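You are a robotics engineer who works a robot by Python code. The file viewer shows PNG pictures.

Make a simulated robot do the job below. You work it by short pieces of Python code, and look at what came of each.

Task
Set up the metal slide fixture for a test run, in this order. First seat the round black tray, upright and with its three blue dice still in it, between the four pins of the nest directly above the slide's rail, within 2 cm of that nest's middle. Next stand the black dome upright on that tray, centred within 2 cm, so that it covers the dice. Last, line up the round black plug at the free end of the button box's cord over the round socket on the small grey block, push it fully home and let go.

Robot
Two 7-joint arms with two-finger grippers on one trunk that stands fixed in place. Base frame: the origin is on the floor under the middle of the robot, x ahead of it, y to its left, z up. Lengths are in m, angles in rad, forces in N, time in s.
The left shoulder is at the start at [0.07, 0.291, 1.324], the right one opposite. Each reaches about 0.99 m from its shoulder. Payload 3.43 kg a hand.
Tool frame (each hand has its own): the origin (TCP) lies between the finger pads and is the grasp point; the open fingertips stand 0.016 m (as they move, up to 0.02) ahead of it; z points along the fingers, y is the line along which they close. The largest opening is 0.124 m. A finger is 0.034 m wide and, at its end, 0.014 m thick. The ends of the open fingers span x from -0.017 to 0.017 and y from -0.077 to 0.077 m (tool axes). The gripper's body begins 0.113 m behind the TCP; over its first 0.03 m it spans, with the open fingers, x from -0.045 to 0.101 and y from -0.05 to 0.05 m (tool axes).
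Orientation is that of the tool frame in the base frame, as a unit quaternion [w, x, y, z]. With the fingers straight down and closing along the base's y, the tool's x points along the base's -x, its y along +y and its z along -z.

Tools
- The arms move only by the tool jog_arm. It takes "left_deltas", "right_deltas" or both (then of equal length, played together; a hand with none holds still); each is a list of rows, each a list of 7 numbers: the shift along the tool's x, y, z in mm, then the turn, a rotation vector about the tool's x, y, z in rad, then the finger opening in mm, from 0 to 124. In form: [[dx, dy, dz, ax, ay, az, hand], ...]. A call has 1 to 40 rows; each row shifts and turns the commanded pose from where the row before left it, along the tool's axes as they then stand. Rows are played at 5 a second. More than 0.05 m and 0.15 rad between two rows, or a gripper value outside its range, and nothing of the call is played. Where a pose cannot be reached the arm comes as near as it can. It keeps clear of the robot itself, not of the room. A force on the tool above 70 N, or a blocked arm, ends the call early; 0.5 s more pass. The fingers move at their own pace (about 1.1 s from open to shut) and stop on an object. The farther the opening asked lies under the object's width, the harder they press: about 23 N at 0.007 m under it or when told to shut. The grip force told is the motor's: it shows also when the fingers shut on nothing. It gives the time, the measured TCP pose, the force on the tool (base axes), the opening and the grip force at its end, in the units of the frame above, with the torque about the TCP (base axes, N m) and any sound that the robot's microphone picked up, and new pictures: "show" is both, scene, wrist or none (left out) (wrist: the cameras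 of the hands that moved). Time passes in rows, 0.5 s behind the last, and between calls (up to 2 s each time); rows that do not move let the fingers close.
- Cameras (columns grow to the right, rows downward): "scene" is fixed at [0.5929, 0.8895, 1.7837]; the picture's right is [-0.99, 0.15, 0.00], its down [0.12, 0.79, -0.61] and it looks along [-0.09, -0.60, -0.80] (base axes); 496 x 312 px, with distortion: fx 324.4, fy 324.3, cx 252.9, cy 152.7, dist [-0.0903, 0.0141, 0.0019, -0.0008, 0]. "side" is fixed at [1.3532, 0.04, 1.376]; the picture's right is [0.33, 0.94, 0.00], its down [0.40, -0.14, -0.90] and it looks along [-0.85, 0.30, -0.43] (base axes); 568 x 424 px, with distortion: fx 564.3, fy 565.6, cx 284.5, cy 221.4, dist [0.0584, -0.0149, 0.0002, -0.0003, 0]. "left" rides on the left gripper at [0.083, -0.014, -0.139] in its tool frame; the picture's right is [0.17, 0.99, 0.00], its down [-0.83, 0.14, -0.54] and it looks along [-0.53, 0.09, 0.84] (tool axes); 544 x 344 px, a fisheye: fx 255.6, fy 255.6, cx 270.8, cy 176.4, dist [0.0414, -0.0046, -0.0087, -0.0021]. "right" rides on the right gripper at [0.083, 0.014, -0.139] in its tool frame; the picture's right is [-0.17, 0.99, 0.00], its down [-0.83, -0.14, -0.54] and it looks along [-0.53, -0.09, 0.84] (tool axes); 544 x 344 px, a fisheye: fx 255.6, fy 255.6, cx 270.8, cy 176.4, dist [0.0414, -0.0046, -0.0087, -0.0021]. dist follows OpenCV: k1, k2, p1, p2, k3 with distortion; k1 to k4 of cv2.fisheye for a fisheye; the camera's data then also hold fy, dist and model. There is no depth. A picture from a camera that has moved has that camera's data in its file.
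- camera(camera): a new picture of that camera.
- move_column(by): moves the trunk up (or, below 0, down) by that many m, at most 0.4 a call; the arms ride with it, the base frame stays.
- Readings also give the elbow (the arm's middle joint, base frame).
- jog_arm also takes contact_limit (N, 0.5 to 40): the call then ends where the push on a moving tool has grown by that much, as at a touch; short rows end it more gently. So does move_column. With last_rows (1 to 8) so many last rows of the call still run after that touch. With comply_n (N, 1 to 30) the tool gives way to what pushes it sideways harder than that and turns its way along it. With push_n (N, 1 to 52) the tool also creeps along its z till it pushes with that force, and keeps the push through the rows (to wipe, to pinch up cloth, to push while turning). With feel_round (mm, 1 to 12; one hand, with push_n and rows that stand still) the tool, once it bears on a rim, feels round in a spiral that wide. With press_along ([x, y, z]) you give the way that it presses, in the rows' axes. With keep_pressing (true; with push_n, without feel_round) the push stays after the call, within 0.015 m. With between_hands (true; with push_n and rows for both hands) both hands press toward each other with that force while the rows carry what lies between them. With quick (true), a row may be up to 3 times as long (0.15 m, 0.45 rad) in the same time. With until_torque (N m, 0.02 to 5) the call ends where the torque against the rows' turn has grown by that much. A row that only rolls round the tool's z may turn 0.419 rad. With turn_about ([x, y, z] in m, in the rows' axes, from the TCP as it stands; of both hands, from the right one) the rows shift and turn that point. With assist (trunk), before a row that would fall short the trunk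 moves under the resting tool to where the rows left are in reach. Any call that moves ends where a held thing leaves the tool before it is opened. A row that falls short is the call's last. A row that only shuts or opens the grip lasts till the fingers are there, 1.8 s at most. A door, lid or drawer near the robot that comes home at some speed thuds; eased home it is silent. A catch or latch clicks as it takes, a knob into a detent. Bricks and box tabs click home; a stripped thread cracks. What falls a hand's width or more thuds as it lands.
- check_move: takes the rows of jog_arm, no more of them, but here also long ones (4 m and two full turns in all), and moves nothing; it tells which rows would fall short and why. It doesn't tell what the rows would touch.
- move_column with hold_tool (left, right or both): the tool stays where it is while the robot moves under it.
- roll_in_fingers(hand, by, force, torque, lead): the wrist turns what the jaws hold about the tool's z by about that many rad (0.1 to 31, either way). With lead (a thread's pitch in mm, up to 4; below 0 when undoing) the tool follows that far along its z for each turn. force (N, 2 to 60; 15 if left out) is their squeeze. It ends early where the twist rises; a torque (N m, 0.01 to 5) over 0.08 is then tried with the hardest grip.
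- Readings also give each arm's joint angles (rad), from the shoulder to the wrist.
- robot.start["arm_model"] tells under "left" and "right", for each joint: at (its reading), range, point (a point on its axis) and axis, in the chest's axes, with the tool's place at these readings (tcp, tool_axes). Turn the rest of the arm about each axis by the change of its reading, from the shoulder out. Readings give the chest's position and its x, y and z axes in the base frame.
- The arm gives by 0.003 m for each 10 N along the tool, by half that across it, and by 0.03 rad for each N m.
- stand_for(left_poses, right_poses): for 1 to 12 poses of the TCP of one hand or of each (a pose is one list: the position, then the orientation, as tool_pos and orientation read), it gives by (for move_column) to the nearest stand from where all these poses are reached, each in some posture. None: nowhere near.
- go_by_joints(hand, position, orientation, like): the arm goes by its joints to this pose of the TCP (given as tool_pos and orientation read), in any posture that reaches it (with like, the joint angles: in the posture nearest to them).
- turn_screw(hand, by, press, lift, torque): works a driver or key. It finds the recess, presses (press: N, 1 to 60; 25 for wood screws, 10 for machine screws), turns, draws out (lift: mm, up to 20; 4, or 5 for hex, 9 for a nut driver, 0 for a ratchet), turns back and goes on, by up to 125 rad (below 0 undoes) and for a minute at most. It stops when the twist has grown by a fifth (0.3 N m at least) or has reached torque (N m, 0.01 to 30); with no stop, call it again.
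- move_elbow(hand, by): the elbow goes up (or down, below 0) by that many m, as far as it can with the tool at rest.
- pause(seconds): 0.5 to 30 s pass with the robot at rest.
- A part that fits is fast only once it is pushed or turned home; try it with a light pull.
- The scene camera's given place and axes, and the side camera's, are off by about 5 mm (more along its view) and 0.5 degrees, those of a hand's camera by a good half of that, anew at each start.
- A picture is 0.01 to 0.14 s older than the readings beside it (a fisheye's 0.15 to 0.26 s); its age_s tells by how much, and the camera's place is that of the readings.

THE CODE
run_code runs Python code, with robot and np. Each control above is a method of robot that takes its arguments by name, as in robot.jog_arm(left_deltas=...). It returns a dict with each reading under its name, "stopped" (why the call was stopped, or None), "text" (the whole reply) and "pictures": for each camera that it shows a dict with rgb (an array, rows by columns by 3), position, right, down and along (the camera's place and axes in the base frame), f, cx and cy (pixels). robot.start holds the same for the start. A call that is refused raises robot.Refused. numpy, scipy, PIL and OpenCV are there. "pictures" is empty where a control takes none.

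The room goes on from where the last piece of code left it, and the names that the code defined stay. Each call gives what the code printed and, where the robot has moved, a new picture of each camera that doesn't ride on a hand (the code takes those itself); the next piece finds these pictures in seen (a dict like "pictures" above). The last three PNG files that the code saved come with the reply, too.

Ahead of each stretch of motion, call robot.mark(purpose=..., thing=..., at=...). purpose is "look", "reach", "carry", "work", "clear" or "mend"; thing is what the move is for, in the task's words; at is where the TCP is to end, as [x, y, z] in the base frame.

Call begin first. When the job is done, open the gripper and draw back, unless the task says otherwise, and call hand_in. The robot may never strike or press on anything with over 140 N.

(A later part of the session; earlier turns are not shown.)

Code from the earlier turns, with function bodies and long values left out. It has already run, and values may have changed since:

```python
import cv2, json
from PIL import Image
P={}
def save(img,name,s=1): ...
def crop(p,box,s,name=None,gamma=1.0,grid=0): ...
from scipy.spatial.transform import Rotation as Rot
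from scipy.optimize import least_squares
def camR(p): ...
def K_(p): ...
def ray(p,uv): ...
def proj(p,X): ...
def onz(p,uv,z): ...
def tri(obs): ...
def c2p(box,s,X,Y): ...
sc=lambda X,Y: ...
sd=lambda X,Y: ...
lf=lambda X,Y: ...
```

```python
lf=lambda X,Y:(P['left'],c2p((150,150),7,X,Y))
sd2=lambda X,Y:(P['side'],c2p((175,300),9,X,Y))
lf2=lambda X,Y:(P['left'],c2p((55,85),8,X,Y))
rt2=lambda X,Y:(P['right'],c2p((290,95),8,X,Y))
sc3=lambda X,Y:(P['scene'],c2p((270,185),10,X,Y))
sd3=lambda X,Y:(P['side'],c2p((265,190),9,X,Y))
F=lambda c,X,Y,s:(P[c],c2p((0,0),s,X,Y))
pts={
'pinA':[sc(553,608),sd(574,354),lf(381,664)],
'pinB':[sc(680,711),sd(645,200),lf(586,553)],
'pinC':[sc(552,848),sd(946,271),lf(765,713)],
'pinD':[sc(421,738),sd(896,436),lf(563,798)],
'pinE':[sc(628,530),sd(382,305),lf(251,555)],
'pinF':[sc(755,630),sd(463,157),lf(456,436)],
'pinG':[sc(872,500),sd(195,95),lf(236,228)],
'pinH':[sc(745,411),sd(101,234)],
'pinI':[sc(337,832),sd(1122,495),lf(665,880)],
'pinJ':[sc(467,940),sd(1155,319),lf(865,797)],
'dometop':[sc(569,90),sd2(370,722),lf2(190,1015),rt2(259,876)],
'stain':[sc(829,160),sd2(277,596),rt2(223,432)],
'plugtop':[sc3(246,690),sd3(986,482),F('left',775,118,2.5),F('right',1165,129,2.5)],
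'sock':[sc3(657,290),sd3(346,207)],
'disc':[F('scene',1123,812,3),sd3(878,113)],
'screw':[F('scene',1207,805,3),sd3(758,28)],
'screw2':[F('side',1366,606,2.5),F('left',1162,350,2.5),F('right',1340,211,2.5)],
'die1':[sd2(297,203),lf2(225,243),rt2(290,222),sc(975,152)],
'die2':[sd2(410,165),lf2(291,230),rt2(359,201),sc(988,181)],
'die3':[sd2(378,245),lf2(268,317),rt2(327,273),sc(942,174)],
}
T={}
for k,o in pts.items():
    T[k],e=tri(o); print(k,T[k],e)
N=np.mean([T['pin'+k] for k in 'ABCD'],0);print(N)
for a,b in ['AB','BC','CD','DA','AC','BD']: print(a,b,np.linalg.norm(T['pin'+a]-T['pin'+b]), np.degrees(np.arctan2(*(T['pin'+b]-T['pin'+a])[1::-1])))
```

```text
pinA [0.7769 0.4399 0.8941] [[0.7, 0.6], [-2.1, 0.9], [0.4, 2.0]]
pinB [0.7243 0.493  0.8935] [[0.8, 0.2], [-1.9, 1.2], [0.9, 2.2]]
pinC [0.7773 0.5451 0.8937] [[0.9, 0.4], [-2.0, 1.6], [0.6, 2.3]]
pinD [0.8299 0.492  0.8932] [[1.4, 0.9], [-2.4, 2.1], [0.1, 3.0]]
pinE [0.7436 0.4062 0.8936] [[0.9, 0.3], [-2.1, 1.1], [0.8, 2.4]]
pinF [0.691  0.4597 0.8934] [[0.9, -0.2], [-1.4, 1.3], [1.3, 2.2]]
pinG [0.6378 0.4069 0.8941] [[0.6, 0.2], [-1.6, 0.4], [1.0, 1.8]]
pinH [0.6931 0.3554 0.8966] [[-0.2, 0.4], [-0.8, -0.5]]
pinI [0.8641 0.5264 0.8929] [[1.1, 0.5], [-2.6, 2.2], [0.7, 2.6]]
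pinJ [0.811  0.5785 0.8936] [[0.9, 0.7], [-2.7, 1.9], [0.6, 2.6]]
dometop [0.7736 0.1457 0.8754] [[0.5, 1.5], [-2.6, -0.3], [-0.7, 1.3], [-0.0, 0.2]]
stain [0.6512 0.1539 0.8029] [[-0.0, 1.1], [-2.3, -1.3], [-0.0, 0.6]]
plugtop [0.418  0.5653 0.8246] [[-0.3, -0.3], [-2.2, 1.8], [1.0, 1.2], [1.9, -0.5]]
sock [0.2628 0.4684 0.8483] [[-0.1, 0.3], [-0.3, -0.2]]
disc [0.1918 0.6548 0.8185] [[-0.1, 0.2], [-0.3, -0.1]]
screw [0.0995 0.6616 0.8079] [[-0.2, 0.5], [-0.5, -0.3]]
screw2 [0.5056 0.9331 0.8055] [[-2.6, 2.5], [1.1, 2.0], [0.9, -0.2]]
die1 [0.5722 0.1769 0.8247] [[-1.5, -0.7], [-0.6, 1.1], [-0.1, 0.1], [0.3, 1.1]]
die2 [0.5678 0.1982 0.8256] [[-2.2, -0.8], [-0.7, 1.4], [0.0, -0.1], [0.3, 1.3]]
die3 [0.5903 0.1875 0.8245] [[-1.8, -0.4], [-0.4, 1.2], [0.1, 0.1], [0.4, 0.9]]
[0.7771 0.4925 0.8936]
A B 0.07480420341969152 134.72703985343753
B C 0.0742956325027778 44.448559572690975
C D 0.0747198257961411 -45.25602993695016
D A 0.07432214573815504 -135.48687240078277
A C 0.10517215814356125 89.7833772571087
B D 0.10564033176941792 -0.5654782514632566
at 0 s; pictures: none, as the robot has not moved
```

```python
for c in P: P[c]['name']=c
CAMS=['scene','side','left','right']
CORR={c:np.zeros(6) for c in CAMS}
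def corr(p,x=None):
    x=CORR[p['name']] if x is None else x
    R=camR(p); U,_,Vt=np.linalg.svd(R); R=U@Vt
    R2=R@Rot.from_rotvec(x[3:]).as_matrix()
    q=dict(p); q['position']=p['position']+R@x[:3]; q['right'],q['down'],q['along']=R2.T
    return q
SIG={'scene':[.004,.004,.007]+[np.radians(.4)]*3,'side':[.004,.004,.007]+[np.radians(.4)]*3,'left':[.0022,.0022,.004]+[np.radians(.25)]*3,'right':[.0022,.0022,.004]+[np.radians(.25)]*3}
def BA(pts,known={},spx=0.4,verbose=True):
    ks=list(pts); X0=np.array([tri(pts[k])[0] if len(pts[k])>1 else known[k][0] for k in ks])
    def res(v):
        cs={c:v[6*i:6*i+6] for i,c in enumerate(CAMS)}; X=v[24:].reshape(-1,3); r=[cs[c]/SIG[c] for c in CAMS]
        cache={}
        for k,x in zip(ks,X):
            for p,uv in pts[k]:
                if id(p) not in cache: cache[id(p)]=corr(p,cs[p['name']])
                r.append((proj(cache[id(p)],x)-uv)/spx)
            if k in known: r.append((x-known[k][0])/known[k][1])
        return np.concatenate(r)
    s=least_squares(res,np.r_[np.zeros(24),X0.ravel()],x_scale=0.003,loss='soft_l1',f_scale=2)
    for i,c in enumerate(CAMS): CORR[c]=s.x[6*i:6*i+6]
    X=s.x[24:].reshape(-1,3); out=dict(zip(ks,X))
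    cov=np.linalg.inv(s.jac.T@s.jac); sd_=np.sqrt(np.diag(cov))
    if verbose:
        for c in CAMS: print(c,CORR[c][:3]*1000,np.degrees(CORR[c][3:]))
        for i,k in enumerate(ks): print(k,out[k],np.round(sd_[24+3*i:27+3*i]*1000,1),[np.round(proj(corr(p),out[k])-uv,1).tolist() for p,uv in pts[k]])
    return out
T=BA(pts)
```

```text
scene [ 0.6091 -0.3773 11.8437] [-0.3202 -0.078  -0.0942]
side [0.6339 2.2342 2.3695] [-0.1531 -0.1585  0.4201]
left [1.6766 0.3131 0.3377] [-0.2773 -0.035   0.0885]
right [-1.1625  0.9432 -3.1699] [ 0.0911 -0.0388 -0.0032]
pinA [0.7782 0.4394 0.8905] [2.9 2.2 3. ] [[-0.3, -0.0], [0.1, -0.1], [-0.1, -0.3]]
pinB [0.7255 0.4925 0.8898] [2.8 2.3 3. ] [[-0.0, -0.3], [0.1, -0.0], [0.0, -0.1]]
pinC [0.7782 0.5446 0.8901] [3.  2.4 3. ] [[0.0, 0.1], [0.2, -0.1], [-0.3, -0.2]]
pinD [0.8301 0.492  0.8898] [3.1 2.4 3. ] [[0.6, 0.5], [-0.0, 0.1], [-0.3, 0.4]]
pinE [0.7446 0.4057 0.8901] [2.8 2.1 3. ] [[0.1, -0.4], [-0.2, 0.1], [0.4, 0.2]]
pinF [0.6922 0.4587 0.8899] [2.7 2.2 3. ] [[0.2, -1.0], [0.2, 0.1], [0.2, -0.0]]
pinG [0.6396 0.406  0.89  ] [2.6 2.1 3.1] [[-0.2, -0.5], [-0.0, 0.0], [0.3, -0.1]]
pinH [0.6918 0.3546 0.8894] [2.8 2.1 3.2] [[0.0, -0.1], [0.0, 0.0]]
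pinI [0.8646 0.5261 0.8897] [3.2 2.5 3. ] [[0.0, 0.0], [-0.1, 0.1], [0.1, 0.2]]
pinJ [0.8118 0.5783 0.89  ] [3.1 2.5 3. ] [[-0.1, 0.5], [-0.2, -0.0], [-0.1, 0.1]]
dometop [0.7751 0.1457 0.8722] [3.  2.2 3.2] [[-0.3, 0.2], [-0.1, -0.0], [-0.2, 0.0], [0.2, -0.2]]
stain [0.6518 0.1537 0.797 ] [2.8 2.3 3.6] [[-0.2, 0.3], [-0.1, -0.1], [-0.1, -0.0]]
plugtop [0.4186 0.5661 0.8206] [2.5 2.5 3.7] [[-0.1, -0.1], [-0.2, 0.4], [-0.0, -0.1], [0.8, 0.1]]
sock [0.2635 0.4663 0.8415] [3.  2.5 4. ] [[0.1, -0.2], [0.1, 0.1]]
disc [0.1922 0.6521 0.8105] [3.3 3.1 4.4] [[-0.0, 0.0], [-0.0, -0.0]]
screw [0.1002 0.6588 0.7999] [3.8 3.3 4.7] [[-0.2, 0.3], [-0.3, -0.2]]
screw2 [0.5063 0.9345 0.8013] [2.8 4.3 4. ] [[0.1, -0.1], [-0.1, 0.0], [-0.2, -0.1]]
die1 [0.5733 0.1764 0.8201] [2.6 2.2 3.5] [[0.2, -0.0], [-0.1, -0.1], [-0.3, 0.2], [0.1, 0.1]]
die2 [0.569  0.1981 0.8205] [2.6 2.2 3.5] [[-0.1, -0.1], [0.0, 0.2], [-0.2, -0.0], [0.1, 0.5]]
die3 [0.5915 0.1871 0.8202] [2.6 2.2 3.5] [[0.1, 0.0], [0.1, -0.1], [-0.1, 0.2], [0.2, -0.1]]
at 0 s; pictures: none, as the robot has not moved
```

```python
def fitcircle(obs,x0,fixz=None):
    def res(v):
        z=v[2] if fixz is None else fixz
        r=[]
        for p,uv in obs:
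            q=corr(p)
            th=np.linspace(0,2*np.pi,720)
            C=proj(q,np.c_[v[0]+v[3]*np.cos(th),v[1]+v[3]*np.sin(th),np.full(720,z)])
            d=np.linalg.norm(C-uv,axis=1);i=d.argmin()
            t=C[(i+1)%719]-C[(i-1)%719];t/=np.linalg.norm(t);e=uv-C[i]
            r.append(t[0]*e[1]-t[1]*e[0])
        if fixz is not None: r.append((v[2]-fixz)*1000)
        return np.array(r)
    s=least_squares(res,x0,x_scale=0.003,diff_step=1e-4); return s.x,np.round(s.fun,1)
rim=[sd2(133,265),sd2(627,235),sd2(400,105),sd2(230,145),sd2(560,148),lf2(141,250),lf2(320,463),lf2(200,143),lf2(205,408),lf2(412,410),rt2(189,265),rt2(467,240),rt2(322,386),rt2(430,340),rt2(230,350),sc(866,180),sc(1036,175),sc(953,109)]
print(fitcircle(rim,[.58,.19,.82,.045]))
base=[sd2(380,465),sd2(530,425),sd2(230,437),lf2(300,112),lf2(400,165),lf2(452,280),sc(950,260)]
print(fitcircle(base,[.58,.19,.797,.042],fixz=.797))
db=[sc(585,235),sc(640,220),sc(667,175),sc(530,212),lf2(280,747),lf2(370,795),lf2(424,890),rt2(240,653),rt2(150,690),rt2(305,682)]
print(fitcircle(db,[.775,.145,.797,.036]))
print(fitcircle(db,[.775,.145,.797,.036],fixz=.797))
def draw(p,curves,box,s,name,gamma=1):
    a=crop(p,box,s,gamma=gamma,grid=10);q=corr(p)
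    for C in curves:
        uv=(np.atleast_2d(proj(q,C))-box[:2]+0.5)*s
        if len(uv)==1: cv2.drawMarker(a,tuple(int(v) for v in uv[0]),(255,0,255),cv2.MARKER_CROSS,10)
        else: cv2.polylines(a,[uv.round().astype(np.int32)],False,(255,60,0),1,cv2.LINE_AA)
    Image.fromarray(a).save(name); return a
def circ(c,r,z=None):
    th=np.linspace(0,2*np.pi,73); z=c[2] if z is None else z
    return np.c_[c[0]+r*np.cos(th),c[1]+r*np.sin(th),np.full(73,z)]
# dome silhouette in side
q=corr(P['side'])
for (xl,xr,y) in [(135,657,1110),(128,642,1000),(126,635,900),(137,620,820),(165,597,760),(215,552,700),(280,490,660)]:
    a=ray(q,sd2(xl,y)[1]);b=ray(q,sd2(xr,y)[1]);D=np.linalg.norm(T['dometop']-[0,0,.035]-q['position'])
    print(y,np.linalg.norm(a-b)*D)
```

```text
(array([0.5877, 0.1887, 0.8175, 0.0438]), array([ 0.9,  0.5,  0.2,  0.6, -0.6, -0. ,  0. , -0.9,  0. ,  0.3, -0.4,
       -0.2, -0.4,  0. , -0.8,  0.1,  0.1,  0.3]))
(array([0.587 , 0.1885, 0.797 , 0.0388]), array([-0.3,  0.3,  0. ,  0.1, -0.2,  0.1, -0.2,  0. ]))
(array([0.7754, 0.1452, 0.7981, 0.0381]), array([-0.1,  0.4,  0.2,  0.1,  0.1, -0.1, -0. ,  0.2, -0.3, -0.4]))
(array([0.7757, 0.1451, 0.797 , 0.0377]), array([-0.1,  0.4,  0.3,  0.2,  0.1, -0.3, -0.1,  0.2, -0.3, -0.2,  0. ]))
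1110 0.0752821806773151
1000 0.07461743358770896
900 0.07433011373033176
820 0.0708652054622839
760 0.06361863404835076
700 0.049814002622913085
660 0.03111957892269988
at 0 s; pictures: none, as the robot has not moved
```

```python
def Ryaw(psi): return Rot.from_euler('z',psi,degrees=True)*Rot.from_matrix(np.diag([-1.,1,-1]))
def q2R(q): return Rot.from_quat([q[1],q[2],q[3],q[0]])
def R2q(R): x,y,z,w=R.as_quat(); return [float(w),float(x),float(y),float(z)]
def pose(p,R): return [float(v) for v in p]+R2q(R)
TRAY=np.array([.5874,.1886,.821]);NEST=np.array([.778,.492,.896]);DOME=np.array([.7753,.1454,.841]);PLUG=np.array([.4186,.5661,.82]);SOCK=np.array([.2635,.4663,.86])
for nm,p in [('tray',TRAY),('nest',NEST),('nestup',NEST+[0,0,.09]),('dome',DOME),('plug',PLUG),('sock',SOCK)]:
    for psi in [-45,0,45]:
        r=robot.stand_for(left_poses=[pose(p,Ryaw(psi))])
        print(nm,psi,r['text'].replace('\n',' | ')[:250])
q=corr(P['left'])
for uv in [(225,150),(330,265),(452,140),(330,15),(275,215)]: print(onz(q,np.array(uv)/2.5-.5,.825))
```

```text
tray -45 by: 0.0
tray 0 by: 0.0
tray 45 by: 0.0
nest -45 by: None
nest 0 by: None
nest 45 by: None
nestup -45 by: None
nestup 0 by: None
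nestup 45 by: None
dome -45 by: -0.2
dome 0 by: None
dome 45 by: -0.2
plug -45 by: 0.0
plug 0 by: 0.0
plug 45 by: 0.0
sock -45 by: 0.0
sock 0 by: 0.0
sock 45 by: 0.0
[0.4678 0.2091 0.825 ]
[0.5461 0.2916 0.825 ]
[0.4575 0.3777 0.825 ]
[0.3813 0.2909 0.825 ]
[0.5129 0.2494 0.825 ]
at 0 s; pictures: scene, side
```

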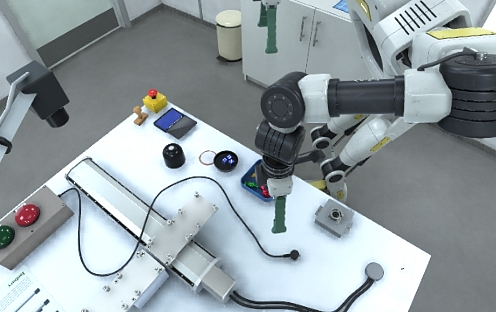

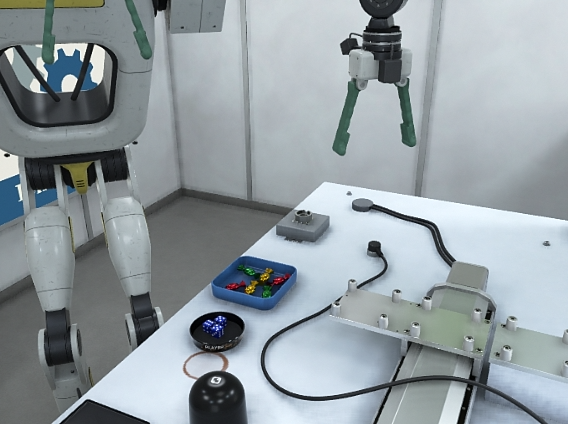

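```python
def Rt(psi,th): # yaw, then lean so that fingers point outward
    return Rot.from_euler('z',psi,degrees=True)*Rot.from_euler('y',-th,degrees=True)*Rot.from_matrix(np.diag([-1.,1,-1]))
print(Rt(0,30).as_matrix())
for nm,p,psis in [('tray',TRAY,[0,20,45]),('nest',NEST,[45,-45]),('nestup',NEST+[0,0,.09],[45]),('dome',DOME,[-10,15,45])]:
    for psi in psis:
        print(nm,psi,[(th,robot.stand_for(left_poses=[pose(p,Rt(psi,th))])['by']) for th in [10,15,20,25,30]])
AM=robot.start['arm_model']['left']
CH=(np.array(robot.start['chest position']),np.array(robot.start['chest axes']).T)
def FK(qj,CH=CH):
    R=np.eye(3);t=np.zeros(3);pts_=[]
    for i in range(7):
        a=np.array(AM['axis'][i]);a/=np.linalg.norm(a);p=np.array(AM['point'][i])
        pts_.append(CH[0]+CH[1]@(R@p+t))
        Ri=Rot.from_rotvec(a*(qj[i]-AM['at'][i])).as_matrix();ti=p-Ri@p
        t=R@ti+t;R=R@Ri
    return CH[0]+CH[1]@(R@np.array(AM['tcp'])+t),CH[1]@R@np.array(AM['tool_axes']).T,np.array(pts_)
print(FK(robot.start['left_joint angles']))
RNG=np.array(AM['range'])
def IK(p,R,q0,w=0.01,CH=CH):
    def res(qj):
        a,b,_=FK(qj,CH); return np.r_[(a-p)*10,(Rot.from_matrix(b)*R.inv()).as_rotvec()*2,w*(qj-q0)]
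    s=least_squares(res,np.clip(q0,RNG[:,0]+.011,RNG[:,1]-.011),bounds=(RNG[:,0]+.01,RNG[:,1]-.01)); return s.x,np.linalg.norm(s.fun[:3])/10,np.linalg.norm(s.fun[3:6])/2
q0=np.array(robot.start['left_joint angles'])
for nm,p,psi,th in [('tray',TRAY,0,25),('tray',TRAY,20,25),('nest',NEST,45,25),('nest',NEST,45,30),('dome',DOME,0,25),('dome',DOME,15,30),('plug',PLUG,0,0),('sock',SOCK,0,0),('sock',SOCK,-45,0),('sock',SOCK,45,0)]:
    print(nm,psi,th,IK(p,Rt(psi,th),q0))
```

```text
[[-0.866  0.     0.5  ]
 [ 0.     1.     0.   ]
 [-0.5    0.    -0.866]]
tray 0 [(10, 0.0), (15, 0.0), (20, 0.0), (25, 0.0), (30, 0.0)]
tray 20 [(10, 0.0), (15, 0.0), (20, 0.0), (25, 0.0), (30, 0.0)]
tray 45 [(10, 0.0), (15, 0.0), (20, 0.0), (25, 0.0), (30, 0.0)]
nest 45 [(10, -0.3), (15, -0.3), (20, -0.3), (25, -0.3), (30, -0.2)]
nest -45 [(10, -0.3), (15, -0.3), (20, -0.3), (25, -0.3), (30, -0.3)]
nestup 45 [(10, -0.2), (15, -0.2), (20, -0.2), (25, -0.2), (30, -0.2)]
dome -10 [(10, -0.3), (15, -0.3), (20, -0.3), (25, -0.2), (30, -0.2)]
dome 15 [(10, -0.3), (15, -0.3), (20, -0.3), (25, -0.2), (30, -0.2)]
dome 45 [(10, -0.2), (15, -0.2), (20, -0.2), (25, -0.2), (30, -0.2)]
(array([0.4836, 0.519 , 1.0734]), array([[-1.    ,  0.0014,  0.0004],
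       [ 0.0015,  1.    ,  0.0013],
       [-0.0004,  0.0014, -1.    ]]), array([[0.0683, 0.2164, 1.3239],
       [0.0683, 0.2914, 1.3239],
       [0.1069, 0.3889, 1.3721],
       [0.2271, 0.6082, 1.4771],
       [0.4668, 0.4977, 1.394 ],
       [0.4835, 0.5186, 1.3183],
       [0.4836, 0.5187, 1.2633]]))
tray 0 25 (array([-1.1419,  2.5556,  0.9013,  1.8587, -0.5733, -0.5291,  2.6259]), np.float64(0.0292476666278094), np.float64(0.15301838628962974))
tray 20 25 (array([-1.1419,  2.5556,  0.9417,  1.8674, -0.6823, -0.543 ,  2.992 ]), np.float64(0.04129708876712775), np.float64(0.24536692713034333))
nest 45 25 (array([-1.1419,  2.5556,  1.051 ,  1.0047, -0.9007, -0.1513,  2.8342]), np.float64(0.013064216489889924), np.float64(0.08310116271893063))
nest 45 30 (array([-1.1419,  2.5556,  1.0332,  1.0587, -0.8832, -0.253 ,  2.8744]), np.float64(0.011220840820043435), np.float64(0.0705931675735872))
dome 0 25 (array([-1.1419,  2.5556,  1.0038,  1.5345, -0.4059, -0.2618,  2.3825]), np.float64(0.09663694756174647), np.float64(0.3251624426466903))
dome 15 30 (array([-1.1419,  2.5556,  1.0065,  1.5724, -0.4244, -0.3701,  2.6023]), np.float64(0.10172885354352228), np.float64(0.38102955832294877))
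plug 0 0 (array([-0.8032,  2.0287,  0.4137,  1.7514, -0.7024,  0.006 ,  2.125 ]), np.float64(3.4710467003893238e-06), np.float64(1.3434489007989835e-05))
sock 0 0 (array([-0.5541,  1.7499,  0.2658,  2.3549, -0.9392, -0.4134,  2.3312]), np.float64(4.3700553094358114e-06), np.float64(4.316150761116779e-05))
sock -45 0 (array([-0.5443,  1.7565,  0.2503,  2.3551, -0.9305, -0.413 ,  1.5465]), np.float64(5.135438811000688e-06), np.float64(5.620572302946731e-05))
sock 45 0 (array([ 0.0171,  1.2737,  0.0598,  2.3285, -1.4561, -0.441 ,  2.992 ]), np.float64(0.0036425576130672188), np.float64(0.03545961271948469))
at 0 s; pictures: scene, side
```

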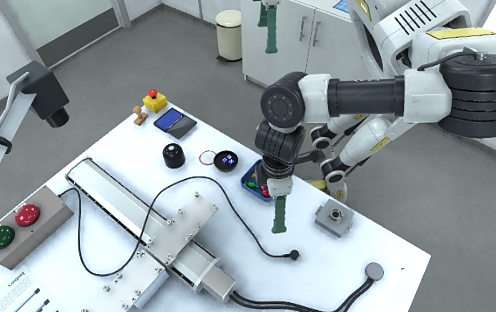

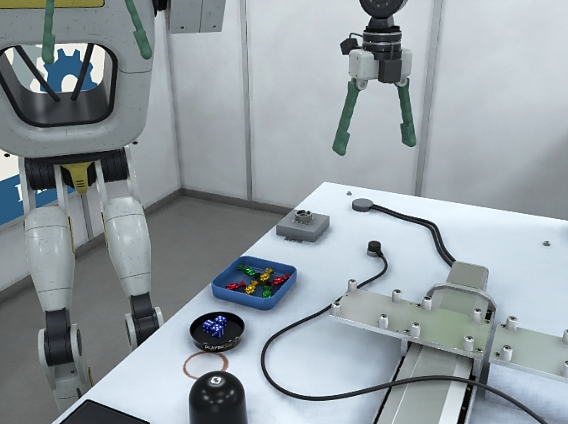

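```python
def FKf(qj,CH):
    R=np.eye(3);t=np.zeros(3);pts_=[]
    for i in range(7):
        p=_PT[i];pts_.append(R@p+t);d=qj[i]-_AT[i]
        Ri=np.eye(3)+np.sin(d)*_KX[i]+(1-np.cos(d))*_KX2[i]
        t=R@(p-Ri@p)+t;R=R@Ri
    return CH[0]+CH[1]@(R@_TCP+t),CH[1]@R@_TA,CH[0]+np.array(pts_)@CH[1].T
_PT=np.array(AM['point']);_AT=np.array(AM['at']);_TCP=np.array(AM['tcp']);_TA=np.array(AM['tool_axes']).T
_KX=[]
for a in AM['axis']:
    a=np.array(a)/np.linalg.norm(a);_KX.append(np.array([[0,-a[2],a[1]],[a[2],0,-a[0]],[-a[1],a[0],0]]))
_KX2=[k@k for k in _KX]
def IKm(p,R,q0,CH):
    Rm=R.as_matrix()
    def res(qj):
        a,b,_=FKf(qj,CH); m=np.minimum(qj-RNG[:,0],RNG[:,1]-qj)
        return np.r_[(a-p)*20,(b-Rm).ravel()*3,0.002*(qj-q0),0.15*np.maximum(0,0.5-m)**2]
    s=least_squares(res,np.clip(q0,RNG[:,0]+.011,RNG[:,1]-.011),bounds=(RNG[:,0]+.01,RNG[:,1]-.01),max_nfev=60)
    m=np.minimum(s.x-RNG[:,0],RNG[:,1]-s.x).min()
    return np.round(s.x,2),round(np.linalg.norm(s.fun[:3])/20*1000,1),round(m,2)
for dz in [-.2,-.3]:
  C=(CH[0]+[0,0,dz],CH[1])
  for nm,p,psi in [('tray',TRAY,0),('nest',NEST,45),('nestup',NEST+[0,0,.08],45),('dome',DOME,0)]:
    for th in [0,10,20,30]:
        print(dz,nm,psi,th,*IKm(p,Rt(psi,th),q0,C))
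  print(dz,'start',*IKm(np.array(robot.start['left_tool_pos']),Rt(0,0),q0,C))
  for nm,p in [('plug',PLUG),('sock',SOCK)]: print(dz,nm,*IKm(p,Rt(0,0),q0,C))
```

```text
-0.2 tray 0 0 [-1.08  2.56  1.55  1.72 -1.43  0.03  2.71] 19.2 0.01
-0.2 tray 0 10 [-1.09  2.56  1.56  1.82 -1.43 -0.13  2.8 ] 11.6 0.01
-0.2 tray 0 20 [-1.11  2.56  1.56  1.94 -1.44 -0.32  2.9 ] 6.4 0.01
-0.2 tray 0 30 [-1.14  2.56  1.55  2.05 -1.45 -0.53  2.99] 3.7 0.01
-0.2 nest 45 0 [-0.91  2.56  1.3   0.73 -1.39  0.21  2.52] 30.0 0.01
-0.2 nest 45 10 [-0.96  2.56  1.47  0.76 -1.43 -0.05  2.52] 18.8 0.01
-0.2 nest 45 20 [-1.    2.56  1.56  0.84 -1.44 -0.26  2.57] 8.6 0.01
-0.2 nest 45 30 [-1.01  2.56  1.52  0.96 -1.42 -0.4   2.69] 0.6 0.01
-0.2 nestup 45 0 [-0.78  2.56  1.26  0.75 -1.46  0.25  2.52] 34.3 0.01
-0.2 nestup 45 10 [-0.8   2.56  1.32  0.8  -1.46  0.08  2.55] 22.7 0.01
-0.2 nestup 45 20 [-0.81  2.56  1.37  0.88 -1.46 -0.1   2.61] 12.4 0.01
-0.2 nestup 45 30 [-0.83  2.56  1.4   0.99 -1.46 -0.27  2.71] 4.2 0.01
-0.2 dome 0 0 [-1.11  2.56  1.55  1.42 -1.09 -0.02  2.4 ] 71.1 0.01
-0.2 dome 0 10 [-1.13  2.56  1.57  1.46 -1.06 -0.15  2.39] 60.0 0.01
-0.2 dome 0 20 [-1.14  2.56  1.55  1.52 -1.01 -0.27  2.38] 49.5 0.01
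-0.2 dome 0 30 [-1.14  2.56  1.51  1.58 -0.93 -0.41  2.38] 40.0 0.01
-0.2 start [ 0.14  2.46  0.28  1.69 -1.28  0.81  2.08] 0.0 0.11
-0.2 plug [-0.01  2.07  0.07  1.98 -1.    0.25  2.18] 0.0 0.46
-0.2 sock [ 0.26  2.56 -0.49  2.5  -0.41  0.23  2.43] 13.7 0.01
-0.3 tray 0 0 [-0.84  2.56  1.49  1.74 -1.46  0.23  2.75] 20.2 0.01
-0.3 tray 0 10 [-0.85  2.56  1.51  1.84 -1.46  0.08  2.84] 12.7 0.01
-0.3 tray 0 20 [-0.85  2.56  1.52  1.97 -1.46 -0.09  2.95] 7.1 0.01
-0.3 tray 0 30 [-0.87  2.56  1.51  2.06 -1.46 -0.25  2.99] 6.7 0.01
-0.3 nest 45 0 [-0.74  2.56  1.22  0.76 -1.46  0.28  2.53] 35.6 0.01
-0.3 nest 45 10 [-0.75  2.56  1.29  0.82 -1.46  0.11  2.56] 24.1 0.01
-0.3 nest 45 20 [-0.77  2.56  1.34  0.89 -1.46 -0.06  2.62] 13.8 0.01
-0.3 nest 45 30 [-0.79  2.56  1.36  1.   -1.46 -0.23  2.71] 5.5 0.01
-0.3 nestup 45 0 [-0.59  2.56  1.12  0.8  -1.46  0.37  2.55] 42.7 0.01
-0.3 nestup 45 10 [-0.6   2.56  1.18  0.86 -1.46  0.21  2.58] 31.3 0.01
-0.3 nestup 45 20 [-0.61  2.56  1.23  0.93 -1.46  0.05  2.62] 21.0 0.01
-0.3 nestup 45 30 [-0.62  2.56  1.26  1.02 -1.46 -0.12  2.7 ] 12.1 0.01
-0.3 dome 0 0 [-0.94  2.56  1.53  1.43 -1.17  0.1   2.47] 71.0 0.01
-0.3 dome 0 10 [-0.95  2.56  1.55  1.48 -1.15 -0.03  2.46] 60.1 0.01
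-0.3 dome 0 20 [-0.98  2.56  1.57  1.53 -1.12 -0.16  2.46] 49.4 0.01
-0.3 dome 0 30 [-1.01  2.56  1.59  1.59 -1.1  -0.32  2.45] 39.2 0.01
-0.3 start [ 0.21  2.56  0.29  1.5  -1.46  0.95  1.87] 7.0 0.01
-0.3 plug [ 0.22  2.2   0.01  1.98 -1.08  0.46  2.17] 0.0 0.37
-0.3 sock [ 0.65  2.56 -0.35  2.5  -0.73  0.57  2.45] 9.6 0.01
at 0 s; pictures: none, as the robot has not moved
```

```python
rng=np.random.default_rng(0)
seeds={'A':np.array([2.0,0.3,-1.5,1.5,-1.2,0.1,2.4]),'B':np.array([1.2,0.5,-1.2,1.5,-0.5,1.0,1.5]),'C':np.array([1.0,0.3,-0.5,1.5,0.5,-1.5,0.0]),'D':np.array([1.5,0.3,-1.5,1.5,1.2,-0.5,-1.0])}
for dz in [0,-.2,-.3]:
  C=(CH[0]+[0,0,dz],CH[1])
  for nm,p,psi,ths in [('tray',TRAY,10,[20]),('nest',NEST,45,[20,30]),('nestup',NEST+[0,0,.08],45,[20,30]),('dome',DOME,10,[20,30]),('plug',PLUG,0,[0]),('sock',SOCK,0,[0])]:
    for th in ths:
      for sn,s0 in seeds.items():
        r=IKm(p,Rt(psi,th),s0,C)
        if r[1]<3: print(dz,nm,psi,th,sn,*r,np.round(FKf(r[0],C)[2][3],2))
```

```text
0 tray 10 20 A [ 1.63  0.46 -1.61  1.62 -1.25 -0.68  2.82] 0.0 0.18 [0.4  0.43 1.19]
0 tray 10 20 B [ 1.63  0.46 -1.61  1.62 -1.25 -0.68  2.82] 0.0 0.18 [0.4  0.43 1.19]
0 tray 10 20 C [ 0.71  0.13 -0.52  1.73  0.36 -1.63  0.33] 0.0 0.37 [0.2  0.33 0.96]
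0 tray 10 20 D [ 0.77  0.14 -0.64  1.69  0.8  -1.65  0.01] 0.0 0.36 [0.22 0.33 0.97]
0 nest 45 20 A [ 1.9   0.39 -1.94  0.53 -1.07  0.    2.58] 0.0 0.39 [0.43 0.41 1.27]
0 nest 45 20 B [ 1.86  0.4  -1.78  0.48 -1.11 -0.11  2.48] 0.0 0.35 [0.43 0.41 1.26]
0 nest 45 20 C [ 1.3   0.19 -0.05  0.85  0.46 -1.43  0.23] 0.0 0.58 [0.38 0.36 1.1 ]
0 nest 45 20 D [ 1.38  0.12  0.04  0.73  0.8  -1.32 -0.13] 0.0 0.52 [0.4  0.34 1.13]
0 nest 45 30 A [ 1.79  0.54 -1.6   0.83 -1.07 -0.49  2.57] 0.0 0.4 [0.41 0.46 1.25]
0 nest 45 30 B [ 1.59  0.55 -1.07  0.82 -1.08 -0.83  2.26] 0.0 0.39 [0.39 0.47 1.2 ]
0 nest 45 30 C [ 1.19  0.21 -0.16  1.02  0.54 -1.35  0.26] 0.0 0.61 [0.35 0.37 1.07]
0 nest 45 30 D [ 1.23  0.12 -0.06  0.94  0.81 -1.25 -0.06] 0.0 0.52 [0.36 0.34 1.08]
0 nestup 45 20 A [ 2.07  0.45 -2.03  0.7  -1.16  0.05  2.67] 0.0 0.31 [0.43 0.43 1.33]
0 nestup 45 20 B [ 2.07  0.45 -2.03  0.7  -1.16  0.05  2.67] 0.0 0.31 [0.43 0.43 1.33]
0 nestup 45 20 C [ 1.41  0.2  -0.16  0.88  0.83 -1.58 -0.09] 0.0 0.42 [0.4  0.36 1.14]
0 nestup 45 20 D [ 1.45  0.17 -0.13  0.8   1.01 -1.53 -0.27] 0.0 0.46 [0.41 0.35 1.15]
0 nestup 45 30 A [ 1.97  0.58 -1.72  0.95 -1.2  -0.41  2.7 ] 0.0 0.27 [0.41 0.48 1.31]
0 nestup 45 30 B [ 1.46  0.46 -0.38  0.94 -1.21 -1.33  1.98] 0.1 0.25 [0.38 0.45 1.17]
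0 nestup 45 30 C [ 1.26  0.27 -0.25  1.13  0.64 -1.54  0.19] 0.0 0.46 [0.36 0.39 1.09]
0 nestup 45 30 D [ 1.31  0.19 -0.22  1.02  1.01 -1.47 -0.19] 0.0 0.46 [0.38 0.36 1.1 ]
0 dome 10 20 A [ 1.74  0.02 -1.63  0.59 -1.04 -0.32  2.25] 0.0 0.42 [0.44 0.27 1.22]
0 dome 10 20 B [ 1.72  0.03 -1.56  0.58 -1.05 -0.38  2.2 ] 0.0 0.42 [0.44 0.27 1.21]
0 dome 10 20 C [ 1.28 -0.02 -0.44  0.84 -0.54 -1.3   1.08] 0.0 0.39 [0.37 0.27 1.09]
0 dome 10 20 D [ 1.25 -0.04 -0.4   0.88 -0.38 -1.33  0.9 ] 0.0 0.36 [0.37 0.26 1.08]
0 dome 10 30 A [ 1.72  0.15 -1.67  0.91 -0.92 -0.55  2.38] 0.0 0.54 [0.44 0.32 1.21]
0 dome 10 30 B [ 1.6   0.17 -1.38  0.91 -0.93 -0.74  2.16] 0.0 0.53 [0.42 0.33 1.18]
0 dome 10 30 C [ 1.13  0.01 -0.54  1.08 -0.09 -1.27  0.76] 0.0 0.42 [0.34 0.28 1.05]
0 dome 10 30 D [ 1.12 -0.   -0.52  1.08 -0.   -1.27  0.67] 0.0 0.4 [0.33 0.28 1.04]
0 plug 0 0 A [ 1.89  1.28 -2.02  1.72 -1.01 -0.11  1.98] 0.0 0.45 [0.2  0.65 1.29]
0 plug 0 0 B [ 1.82  1.29 -1.93  1.71 -1.04 -0.12  1.97] 0.0 0.43 [0.2  0.65 1.29]
0 plug 0 0 C [ 0.59  0.12  0.65  1.78  0.   -1.98 -0.67] 0.0 0.03 [0.15 0.36 0.95]
0 plug 0 0 D [ 1.78  1.3  -1.88  1.71 -1.05 -0.13  1.96] 0.0 0.41 [0.2  0.65 1.28]
0 sock 0 0 A [ 1.94  1.5  -2.12  2.35 -1.11 -0.42  2.32] 0.0 0.16 [0.12 0.67 1.3 ]
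0 sock 0 0 B [ 1.93  1.5  -2.11  2.35 -1.11 -0.42  2.32] 0.0 0.16 [0.12 0.67 1.3 ]
-0.2 nest 45 20 A [ 2.31  0.42 -2.23  0.76 -1.24  0.26  2.72] 0.0 0.23 [0.42 0.42 1.21]
-0.2 nest 45 20 B [ 2.31  0.42 -2.23  0.76 -1.24  0.26  2.72] 0.0 0.23 [0.42 0.42 1.21]
-0.2 nest 45 20 C [ 1.48  0.29 -0.08  1.09  0.05 -1.85  0.56] 0.0 0.16 [0.4  0.4  0.97]
-0.2 nest 45 20 D [ 1.48  0.29 -0.1   1.09  0.12 -1.85  0.51] 0.0 0.16 [0.4  0.4  0.97]
-0.2 nest 45 30 A [ 2.28  0.55 -2.01  1.02 -1.27 -0.14  2.82] 0.0 0.18 [0.4  0.47 1.2 ]
-0.2 nest 45 30 B [ 2.28  0.55 -2.01  1.02 -1.27 -0.14  2.82] 0.0 0.18 [0.4  0.47 1.2 ]
-0.2 nest 45 30 C [ 1.37  0.33 -0.18  1.27  0.08 -1.79  0.63] 0.0 0.22 [0.38 0.41 0.93]
-0.2 nest 45 30 D [ 1.38  0.34 -0.22  1.27  0.2  -1.79  0.54] 0.0 0.22 [0.38 0.41 0.93]
-0.2 nestup 45 20 A [ 2.42  0.34 -2.35  0.65 -1.31  0.43  2.64] 0.0 0.16 [0.42 0.4  1.25]
-0.2 nestup 45 20 B [ 2.42  0.34 -2.35  0.65 -1.31  0.43  2.64] 0.0 0.16 [0.42 0.4  1.25]
-0.2 nestup 45 20 C [ 1.62  0.29 -0.09  1.06  0.01 -1.95  0.57] 0.0 0.05 [0.42 0.4  1.01]
-0.2 nestup 45 20 D [ 1.9   0.21 -0.53  0.45  1.46 -1.89 -0.69] 0.3 0.01 [0.45 0.36 1.11]
-0.2 nestup 45 30 A [ 2.46  0.48 -2.2   0.99 -1.28  0.06  2.83] 0.0 0.17 [0.39 0.45 1.26]
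-0.2 nestup 45 30 B [ 2.46  0.48 -2.2   0.99 -1.28  0.06  2.83] 0.0 0.17 [0.39 0.45 1.26]
-0.2 nestup 45 30 C [ 1.51  0.33 -0.17  1.26  0.02 -1.9   0.63] 0.0 0.11 [0.4  0.41 0.98]
-0.2 nestup 45 30 D [ 1.51  0.33 -0.18  1.25  0.04 -1.9   0.61] 0.0 0.11 [0.4  0.41 0.98]
-0.2 dome 10 20 A [ 2.23  0.08 -2.04  0.97 -1.15  0.12  2.69] 0.0 0.31 [0.45 0.29 1.19]
-0.2 dome 10 20 B [ 2.23  0.08 -2.04  0.97 -1.15  0.12  2.69] 0.0 0.31 [0.45 0.29 1.19]
-0.2 dome 10 20 C [ 1.37 -0.1  -0.37  1.19  0.28 -1.8   0.25] 0.0 0.21 [0.39 0.24 0.92]
-0.2 dome 10 20 D [ 1.37 -0.1  -0.39  1.18  0.35 -1.8   0.2 ] 0.0 0.21 [0.39 0.24 0.92]
-0.2 dome 10 30 A [ 2.15  0.19 -1.84  1.18 -1.19 -0.26  2.74] 0.0 0.27 [0.45 0.33 1.17]
-0.2 dome 10 30 B [ 2.15  0.19 -1.84  1.18 -1.19 -0.26  2.74] 0.0 0.27 [0.45 0.33 1.17]
-0.2 dome 10 30 C [ 1.28 -0.04 -0.49  1.36  0.32 -1.71  0.31] 0.0 0.3 [0.37 0.26 0.89]
-0.2 dome 10 30 D [ 1.3  -0.03 -0.55  1.33  0.56 -1.71  0.12] 0.0 0.3 [0.38 0.26 0.89]
-0.2 plug 0 0 A [ 2.72  1.36 -2.35  1.93 -1.45  0.1   2.09] 0.1 0.01 [0.16 0.66 1.17]
-0.2 plug 0 0 B [-0.01  2.1   0.04  1.98 -0.97  0.26  2.19] 0.0 0.47 [0.18 0.62 1.29]
-0.3 nest 45 20 A [ 2.43  0.31 -2.39  0.58 -1.34  0.49  2.6 ] 0.0 0.13 [0.42 0.39 1.15]
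-0.3 nest 45 20 B [ 2.43  0.31 -2.39  0.58 -1.34  0.49  2.6 ] 0.0 0.13 [0.42 0.39 1.15]
-0.3 nest 45 20 C [ 1.65  0.29 -0.1   1.04  0.01 -1.97  0.56] 0.0 0.04 [0.43 0.4  0.92]
-0.3 nest 45 20 D [ 1.97  0.18 -0.48  0.37  1.46 -1.84 -0.72] 0.3 0.01 [0.45 0.35 1.04]
-0.3 nest 45 30 A [ 2.5   0.46 -2.23  0.97 -1.29  0.11  2.82] 0.0 0.18 [0.39 0.44 1.17]
-0.3 nest 45 30 B [ 2.5   0.46 -2.23  0.97 -1.29  0.11  2.82] 0.0 0.18 [0.39 0.44 1.17]
-0.3 nest 45 30 C [ 1.55  0.33 -0.18  1.24  0.01 -1.92  0.62] 0.0 0.09 [0.41 0.41 0.89]
-0.3 nest 45 30 D [ 1.55  0.33 -0.18  1.24  0.03 -1.92  0.61] 0.0 0.09 [0.41 0.41 0.89]
-0.3 nestup 45 20 D [ 2.14  0.15 -0.45  0.22  1.27 -1.8  -0.59] 0.1 0.19 [0.44 0.33 1.1 ]
-0.3 nestup 45 30 A [ 2.6   0.35 -2.35  0.81 -1.34  0.3   2.72] 0.0 0.13 [0.39 0.4  1.21]
-0.3 nestup 45 30 B [ 2.6   0.35 -2.35  0.81 -1.34  0.3   2.72] 0.0 0.13 [0.39 0.4  1.21]
-0.3 nestup 45 30 C [ 1.71  0.33 -0.2   1.16  0.01 -1.99  0.59] 0.0 0.01 [0.43 0.41 0.95]
-0.3 dome 10 20 A [ 2.42  0.04 -2.15  0.97 -1.17  0.34  2.71] 0.0 0.29 [0.43 0.28 1.16]
-0.3 dome 10 20 B [ 2.42  0.04 -2.15  0.97 -1.17  0.34  2.71] 0.0 0.29 [0.43 0.28 1.16]
-0.3 dome 10 20 C [ 1.51 -0.13 -0.29  1.2   0.12 -1.95  0.35] 0.0 0.05 [0.42 0.23 0.87]
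-0.3 dome 10 20 D [ 1.51 -0.13 -0.3   1.2   0.13 -1.95  0.35] 0.0 0.05 [0.42 0.23 0.87]
-0.3 dome 10 30 A [ 2.37  0.16 -1.94  1.2  -1.22 -0.04  2.79] 0.0 0.21 [0.43 0.32 1.15]
-0.3 dome 10 30 B [ 2.37  0.16 -1.94  1.2  -1.22 -0.04  2.79] 0.0 0.21 [0.43 0.32 1.15]
-0.3 dome 10 30 C [ 1.42 -0.07 -0.39  1.38  0.11 -1.88  0.42] 0.0 0.13 [0.4  0.25 0.84]
-0.3 dome 10 30 D [ 1.42 -0.07 -0.4   1.38  0.13 -1.88  0.41] 0.0 0.13 [0.4  0.25 0.84]
-0.3 plug 0 0 B [ 0.22  2.2   0.01  1.98 -1.08  0.46  2.17] 0.0 0.37 [0.15 0.6  1.24]
at 0 s; pictures: none, as the robot has not moved
```

```python
LAST=robot.start
def cur(r=None):
    r=r or LAST
    return np.array(r['left_tool_pos']),q2R(r['left_orientation'])
def rows_from(p0,R0,poses):
    rows=[];p,R=np.array(p0),R0
    for (p1,R1,g) in poses:
        d=R.inv().apply(np.array(p1)-p)*1000;a=(R.inv()*R1).as_rotvec()
        rows.append([float(v) for v in [*d,*a,g]]);p,R=np.array(p1),R1
    return rows
for nm,p,psi,th in [('tray',TRAY,0,25),('nest',NEST,45,25),('nestup',NEST+[0,0,.08],45,25),('dome',DOME,10,25)]:
    r=robot.check_move(left_deltas=rows_from(*cur(),[(p,Rt(psi,th),110)]));print(nm,r['text'])
def segd(a,b,c,d):
    s=np.linspace(0,1,15)[:,None];return np.linalg.norm((a+s*(b-a))[:,None]-(c+s*(d-c))[None],axis=2).min()
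RH=[(np.array([.427,.14,1.235]),np.array([.427,.11,1.36]),.015),(np.array([.36,.07,1.40]),np.array([.44,.07,1.40]),.055)]
def gap(qj):
    t,R,J=FKf(qj,CH);segs=[(J[1],J[3],.065),(J[3],J[4],.055),(J[4],J[5],.06),(J[5],t-R[:,2]*.12,.05),(t-R[:,2]*.13,t-R[:,2]*.13+R[:,0]*.085,.035)]
    return min(segd(a,b,c,d)-r-r2 for a,b,r in segs for c,d,r2 in RH)
for nm,p,psi,th in [('tray',TRAY,0,25),('trayup',TRAY+[0,0,.08],0,25),('trayup',TRAY+[0,0,.08],15,25),('trayup',TRAY+[0,0,.12],15,25),('trayup',TRAY+[0,.08,.12],15,25),('dome',DOME,10,25),('domeup',DOME+[0,0,.08],10,25)]:
    r=IKm(p,Rt(psi,th),seeds['A'],CH);print(nm,psi,r,gap(r[0]))
qt=IKm(TRAY+[0,.06,.12],Rt(10,25),seeds['A'],CH)[0]
for s in np.linspace(0,1,11):
    qq=q0+(qt-q0)*s;t,R,J=FKf(qq,CH);print(round(s,1),t,R[:,2],J[3],round(gap(qq),3))
```

```text
tray left hand would fall short: row 1 (row 1: joint 1, 2 at its end (1 is at the shoulder); short by 0.064 m and 0.07 rad; another posture of the arm reaches the last pose; with assist the robot looks for a place from which the rows are in reach)
nest left hand would fall short: row 1 (row 1: joint 1, 2 at its end (1 is at the shoulder); short by 0.03 m and 0.07 rad; another posture of the arm reaches the last pose; with assist the robot looks for a place from which the rows are in reach)
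nestup left hand would fall short: row 1 (row 1: joint 1, 2 at its end (1 is at the shoulder); short by 0.01 m and 0.035 rad; another posture of the arm reaches the last pose; with assist the robot looks for a place from which the rows are in reach)
dome left hand would fall short: row 1 (row 1: joint 1, 2 at its end (1 is at the shoulder); short by 0.194 m and 0.157 rad; another posture of the arm reaches the last pose; with assist the robot looks for a place from which the rows are in reach)
tray 0 (array([ 1.64,  0.53, -1.7 ,  1.72, -1.07, -0.75,  2.61]), np.float64(0.0), np.float64(0.39)) 0.0861261989700486
trayup 0 (array([ 1.86,  0.53, -1.76,  1.86, -1.23, -0.62,  2.84]), np.float64(0.0), np.float64(0.16)) 0.02526464293039743
trayup 15 (array([ 1.67,  0.5 , -1.48,  1.77, -1.46, -0.72,  2.99]), np.float64(8.9), np.float64(0.01)) 0.03678608167240659
trayup 15 (array([ 1.77,  0.53, -1.5 ,  1.82, -1.46, -0.6 ,  2.99]), np.float64(13.8), np.float64(0.01)) 0.030194433779549362
trayup 15 (array([ 1.79,  0.68, -1.53,  1.91, -1.46, -0.61,  2.99]), np.float64(4.1), np.float64(0.01)) 0.0627061886562107
dome 10 (array([ 1.7 ,  0.11, -1.57,  0.78, -1.  , -0.5 ,  2.28]), np.float64(0.0), np.float64(0.47)) 0.07871387668353004
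domeup 10 (array([ 1.95,  0.13, -1.85,  0.97, -1.07, -0.26,  2.59]), np.float64(0.0), np.float64(0.4)) 0.0792099115495359
0.0 [0.4836 0.519  1.0734] [ 0.0004  0.0013 -1.    ] [0.2271 0.6082 1.4771] 0.254
0.1 [0.4516 0.5875 1.063 ] [ 0.0503  0.0248 -0.9984] [0.1699 0.6398 1.4558] 0.254
0.2 [0.4189 0.6217 1.0309] [ 0.074   0.0137 -0.9972] [0.1265 0.6619 1.4154] 0.254
0.3 [0.3981 0.6213 0.9846] [ 0.0832 -0.0249 -0.9962] [0.1027 0.674  1.3626] 0.254
0.4 [0.3954 0.5904 0.9358] [ 0.0856 -0.0762 -0.9934] [0.1019 0.6756 1.3053] 0.254
0.5 [0.4102 0.5369 0.8955] [ 0.0864 -0.1227 -0.9887] [0.1238 0.6667 1.2524] 0.254
0.6 [0.4378 0.4704 0.8709] [ 0.0923 -0.1476 -0.9847] [0.1654 0.648  1.2121] 0.254
0.7 [0.4719 0.401  0.8645] [ 0.1148 -0.1395 -0.9836] [0.2206 0.6202 1.1906] 0.248
0.8 [0.5083 0.3375 0.8751] [ 0.1684 -0.0952 -0.9811] [0.2818 0.5845 1.1914] 0.178
0.9 [0.5457 0.2859 0.9002] [ 0.2654 -0.0205 -0.9639] [0.3407 0.5424 1.2151] 0.108
1.0 [0.5848 0.2492 0.939 ] [ 0.4082  0.0703 -0.9102] [0.3897 0.4953 1.2595] 0.045
at 0 s; pictures: scene, side
```

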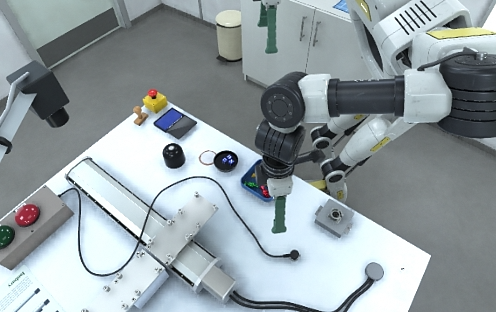

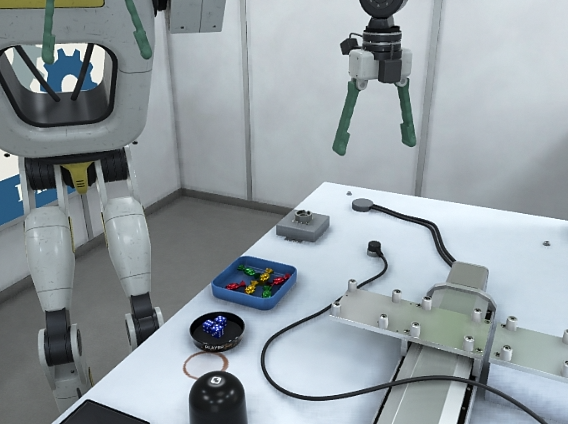

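```python
for sd0 in [seeds['A'],np.array([1.3,0.55,-1.2,1.8,-0.6,-1.2,1.8])]:
  for p,psi,th in [([.575,.25,.98],-15,25),([.575,.25,.98],-25,25)]:
    qt,e,m=IKm(np.array(p),Rt(psi,th),sd0,CH);print(p,psi,th,qt,e,m,gap(qt))
    for s in np.linspace(0,1,6):
        qq=q0+(qt-q0)*s;t,R,J=FKf(qq,CH);print('   ',round(s,1),t,R[:,2],J[3],round(gap(qq),3))
for psi in [-15,-25]:
  for dz in [0,.05,.1]:
    r=IKm(TRAY+[0,0,dz],Rt(psi,25),seeds['A'],CH);print(psi,dz,r,gap(r[0]))
```

```text
[0.575, 0.25, 0.98] -15 25 [ 2.19  0.76 -1.98  2.06 -1.01 -0.38  2.53] 0.0 0.45 0.07216572748212684
    0.0 [0.4836 0.519  1.0734] [ 0.0004  0.0013 -1.    ] [0.2271 0.6082 1.4771] 0.254
    0.2 [0.43   0.6046 1.0388] [ 0.1249 -0.0404 -0.9913] [0.1207 0.6601 1.4257] 0.254
    0.4 [0.4283 0.5508 0.957 ] [ 0.2015 -0.1899 -0.9609] [0.0983 0.6763 1.3229] 0.254
    0.6 [0.4801 0.4113 0.9161] [ 0.2325 -0.3213 -0.918 ] [0.169  0.6562 1.2475] 0.254
    0.8 [0.5297 0.2823 0.9329] [ 0.2627 -0.3115 -0.9132] [0.2829 0.6058 1.2595] 0.16
    1.0 [0.5765 0.2471 0.981 ] [ 0.4089 -0.1135 -0.9055] [0.3649 0.535  1.3652] 0.072
[0.575, 0.25, 0.98] -25 25 [ 2.11  0.84 -1.87  2.04 -1.01 -0.33  2.26] 0.0 0.46 0.09283425304284533
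    0.0 [0.4836 0.519  1.0734] [ 0.0004  0.0013 -1.    ] [0.2271 0.6082 1.4771] 0.254
    0.2 [0.434  0.6044 1.0454] [ 0.1268 -0.0353 -0.9913] [0.1236 0.6581 1.4313] 0.254
    0.4 [0.4299 0.5633 0.97  ] [ 0.2089 -0.1739 -0.9624] [0.0953 0.6764 1.3352] 0.254
    0.6 [0.4792 0.4375 0.926 ] [ 0.2482 -0.3087 -0.9182] [0.1539 0.662  1.2579] 0.254
    0.8 [0.532  0.3079 0.9377] [ 0.2729 -0.3284 -0.9043] [0.2598 0.6197 1.256 ] 0.187
    1.0 [0.5761 0.252  0.9807] [ 0.3822 -0.1764 -0.9071] [0.3475 0.5573 1.3427] 0.093
[0.575, 0.25, 0.98] -15 25 [ 2.18  0.77 -1.96  2.06 -1.02 -0.39  2.53] 0.0 0.44 0.07359563135562745
    0.0 [0.4836 0.519  1.0734] [ 0.0004  0.0013 -1.    ] [0.2271 0.6082 1.4771] 0.254
    0.2 [0.4306 0.6053 1.0399] [ 0.1257 -0.0363 -0.9914] [0.121  0.6599 1.4265] 0.254
    0.4 [0.4287 0.5539 0.959 ] [ 0.2033 -0.1809 -0.9623] [0.0979 0.6764 1.3245] 0.254
    0.6 [0.4808 0.4169 0.9177] [ 0.238  -0.3102 -0.9204] [0.1671 0.657  1.2488] 0.254
    0.8 [0.532  0.2879 0.9346] [ 0.2726 -0.303  -0.9132] [0.28   0.6076 1.259 ] 0.163
    1.0 [0.5794 0.2491 0.9837] [ 0.4191 -0.1126 -0.9009] [0.363  0.5378 1.3624] 0.074
[0.575, 0.25, 0.98] -25 25 [ 2.09  0.84 -1.84  2.04 -1.02 -0.34  2.26] 0.0 0.44 0.09043294555846855
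    0.0 [0.4836 0.519  1.0734] [ 0.0004  0.0013 -1.    ] [0.2271 0.6082 1.4771] 0.254
    0.2 [0.4347 0.6044 1.0459] [ 0.1275 -0.0333 -0.9913] [0.1241 0.658  1.4313] 0.254
    0.4 [0.4306 0.5645 0.971 ] [ 0.2104 -0.1689 -0.9629] [0.0955 0.6764 1.3354] 0.254
    0.6 [0.4801 0.4398 0.927 ] [ 0.2521 -0.3027 -0.9191] [0.1532 0.6621 1.2575] 0.254
    0.8 [0.5337 0.3089 0.9389] [ 0.2797 -0.3259 -0.9031] [0.2589 0.6197 1.2537] 0.187
    1.0 [0.5778 0.2481 0.9824] [ 0.389  -0.1823 -0.903 ] [0.348  0.5571 1.338 ] 0.09
-15 0 (array([ 1.74,  0.59, -1.86,  1.76, -0.84, -0.61,  2.3 ]), np.float64(0.0), np.float64(0.63)) 0.10075944224335735
-15 0.05 (array([ 1.8 ,  0.61, -1.79,  1.84, -0.99, -0.59,  2.4 ]), np.float64(0.0), np.float64(0.48)) 0.06748475827616397
-15 0.1 (array([ 2.  ,  0.6 , -1.91,  1.92, -1.01, -0.5 ,  2.54]), np.float64(0.0), np.float64(0.46)) 0.04303566439696127
-25 0 (array([ 1.72,  0.64, -1.83,  1.75, -0.78, -0.54,  2.05]), np.float64(0.0), np.float64(0.69)) 0.11799339447879421
-25 0.05 (array([ 1.8 ,  0.66, -1.78,  1.84, -0.91, -0.52,  2.15]), np.float64(0.0), np.float64(0.56)) 0.08441534873356464
-25 0.1 (array([ 1.92,  0.67, -1.79,  1.91, -0.99, -0.46,  2.26]), np.float64(0.0), np.float64(0.47)) 0.062278817243046194
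at 0 s; pictures: none, as the robot has not moved
```

```python
def shot(c):
    p=robot.camera(camera=c)['pictures'][c];p['name']=c;return p
def rep(r):
    global LAST; LAST=r
    p,R=cur(r);M=R.as_matrix()
    print('t',r['time_s'],'stopped',r['stopped'],'pos',p,'yaw',round(np.degrees(np.arctan2(-M[0,1],M[1,1])),2),'lean',round(np.degrees(np.arccos(-M[2,2])),2),'roll',round(np.degrees(np.arcsin(M[2,1])),2),'F',r['left_force'],'T',r['left_wrist_torque'],'w',r['left_gripper_width'],'g',r['left_grip_force'],'q',r['left_joint angles'],'chest',r.get('chest position'))
    extra={k:v for k,v in r.items() if k not in robot.start}
    if extra: print(extra)
robot.mark(purpose='reach',thing='round black tray',at=[.5874,.1886,.822])
try:
    r=robot.go_by_joints(hand='left',position=[.575,.235,.97],orientation=R2q(Rt(-20,25)),like=[2.05,.76,-1.85,2.0,-1.03,-.4,2.38])
    rep(r);print(r['text'])
    L1=shot('left');save(L1['rgb'],'left.png',2.5)
except robot.Refused as e: print(e)
```

```text
t 7.5 stopped None pos [0.5751 0.2349 0.9698] yaw -19.97 lean 25.0 roll -0.17 F [0.2, 0.0, 0.5] T [0.02, 0.04, -0.01] w 0.1238 g 0.1 q [2.042, 0.784, -1.81, 2.042, -1.075, -0.41, 2.4] chest [0.0522, 0.0, 1.3319]
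time_s: 7.5
left_tool_pos: [0.5751, 0.2349, 0.9698]
left_orientation: [0.213, 0.169, 0.962, -0.039]
left_force: [0.2, 0.0, 0.5]
left_wrist_torque: [0.02, 0.04, -0.01]
left_gripper_width: 0.1238
left_grip_force: 0.1
left_joint angles: [2.042, 0.784, -1.81, 2.042, -1.075, -0.41, 2.4]
left_elbow: [0.3659, 0.5399, 1.3279]
right_tool_pos: [0.4269, 0.0702, 1.2444]
right_orientation: [0.002, 0.003, 1.0, 0.0]
right_force: [0.7, -0.5, 0.1]
right_wrist_torque: [-0.01, 0.0, -0.02]
right_gripper_width: 0.1241
right_grip_force: 0.1
right_joint angles: [2.674, -0.122, -1.604, 1.55, -1.457, 0.66, -3.009]
right_elbow: [0.3678, -0.2113, 1.5581]
trunk travel left (down, up): [-0.478, 0.113]
chest position: [0.0522, 0.0, 1.3319]
chest axes: [[0.9059, 0.0, -0.4235], [0.0, 1.0, 0.0], [0.4235, 0.0, 0.9059]]
at 8 s; pictures: scene, side, left.png
```

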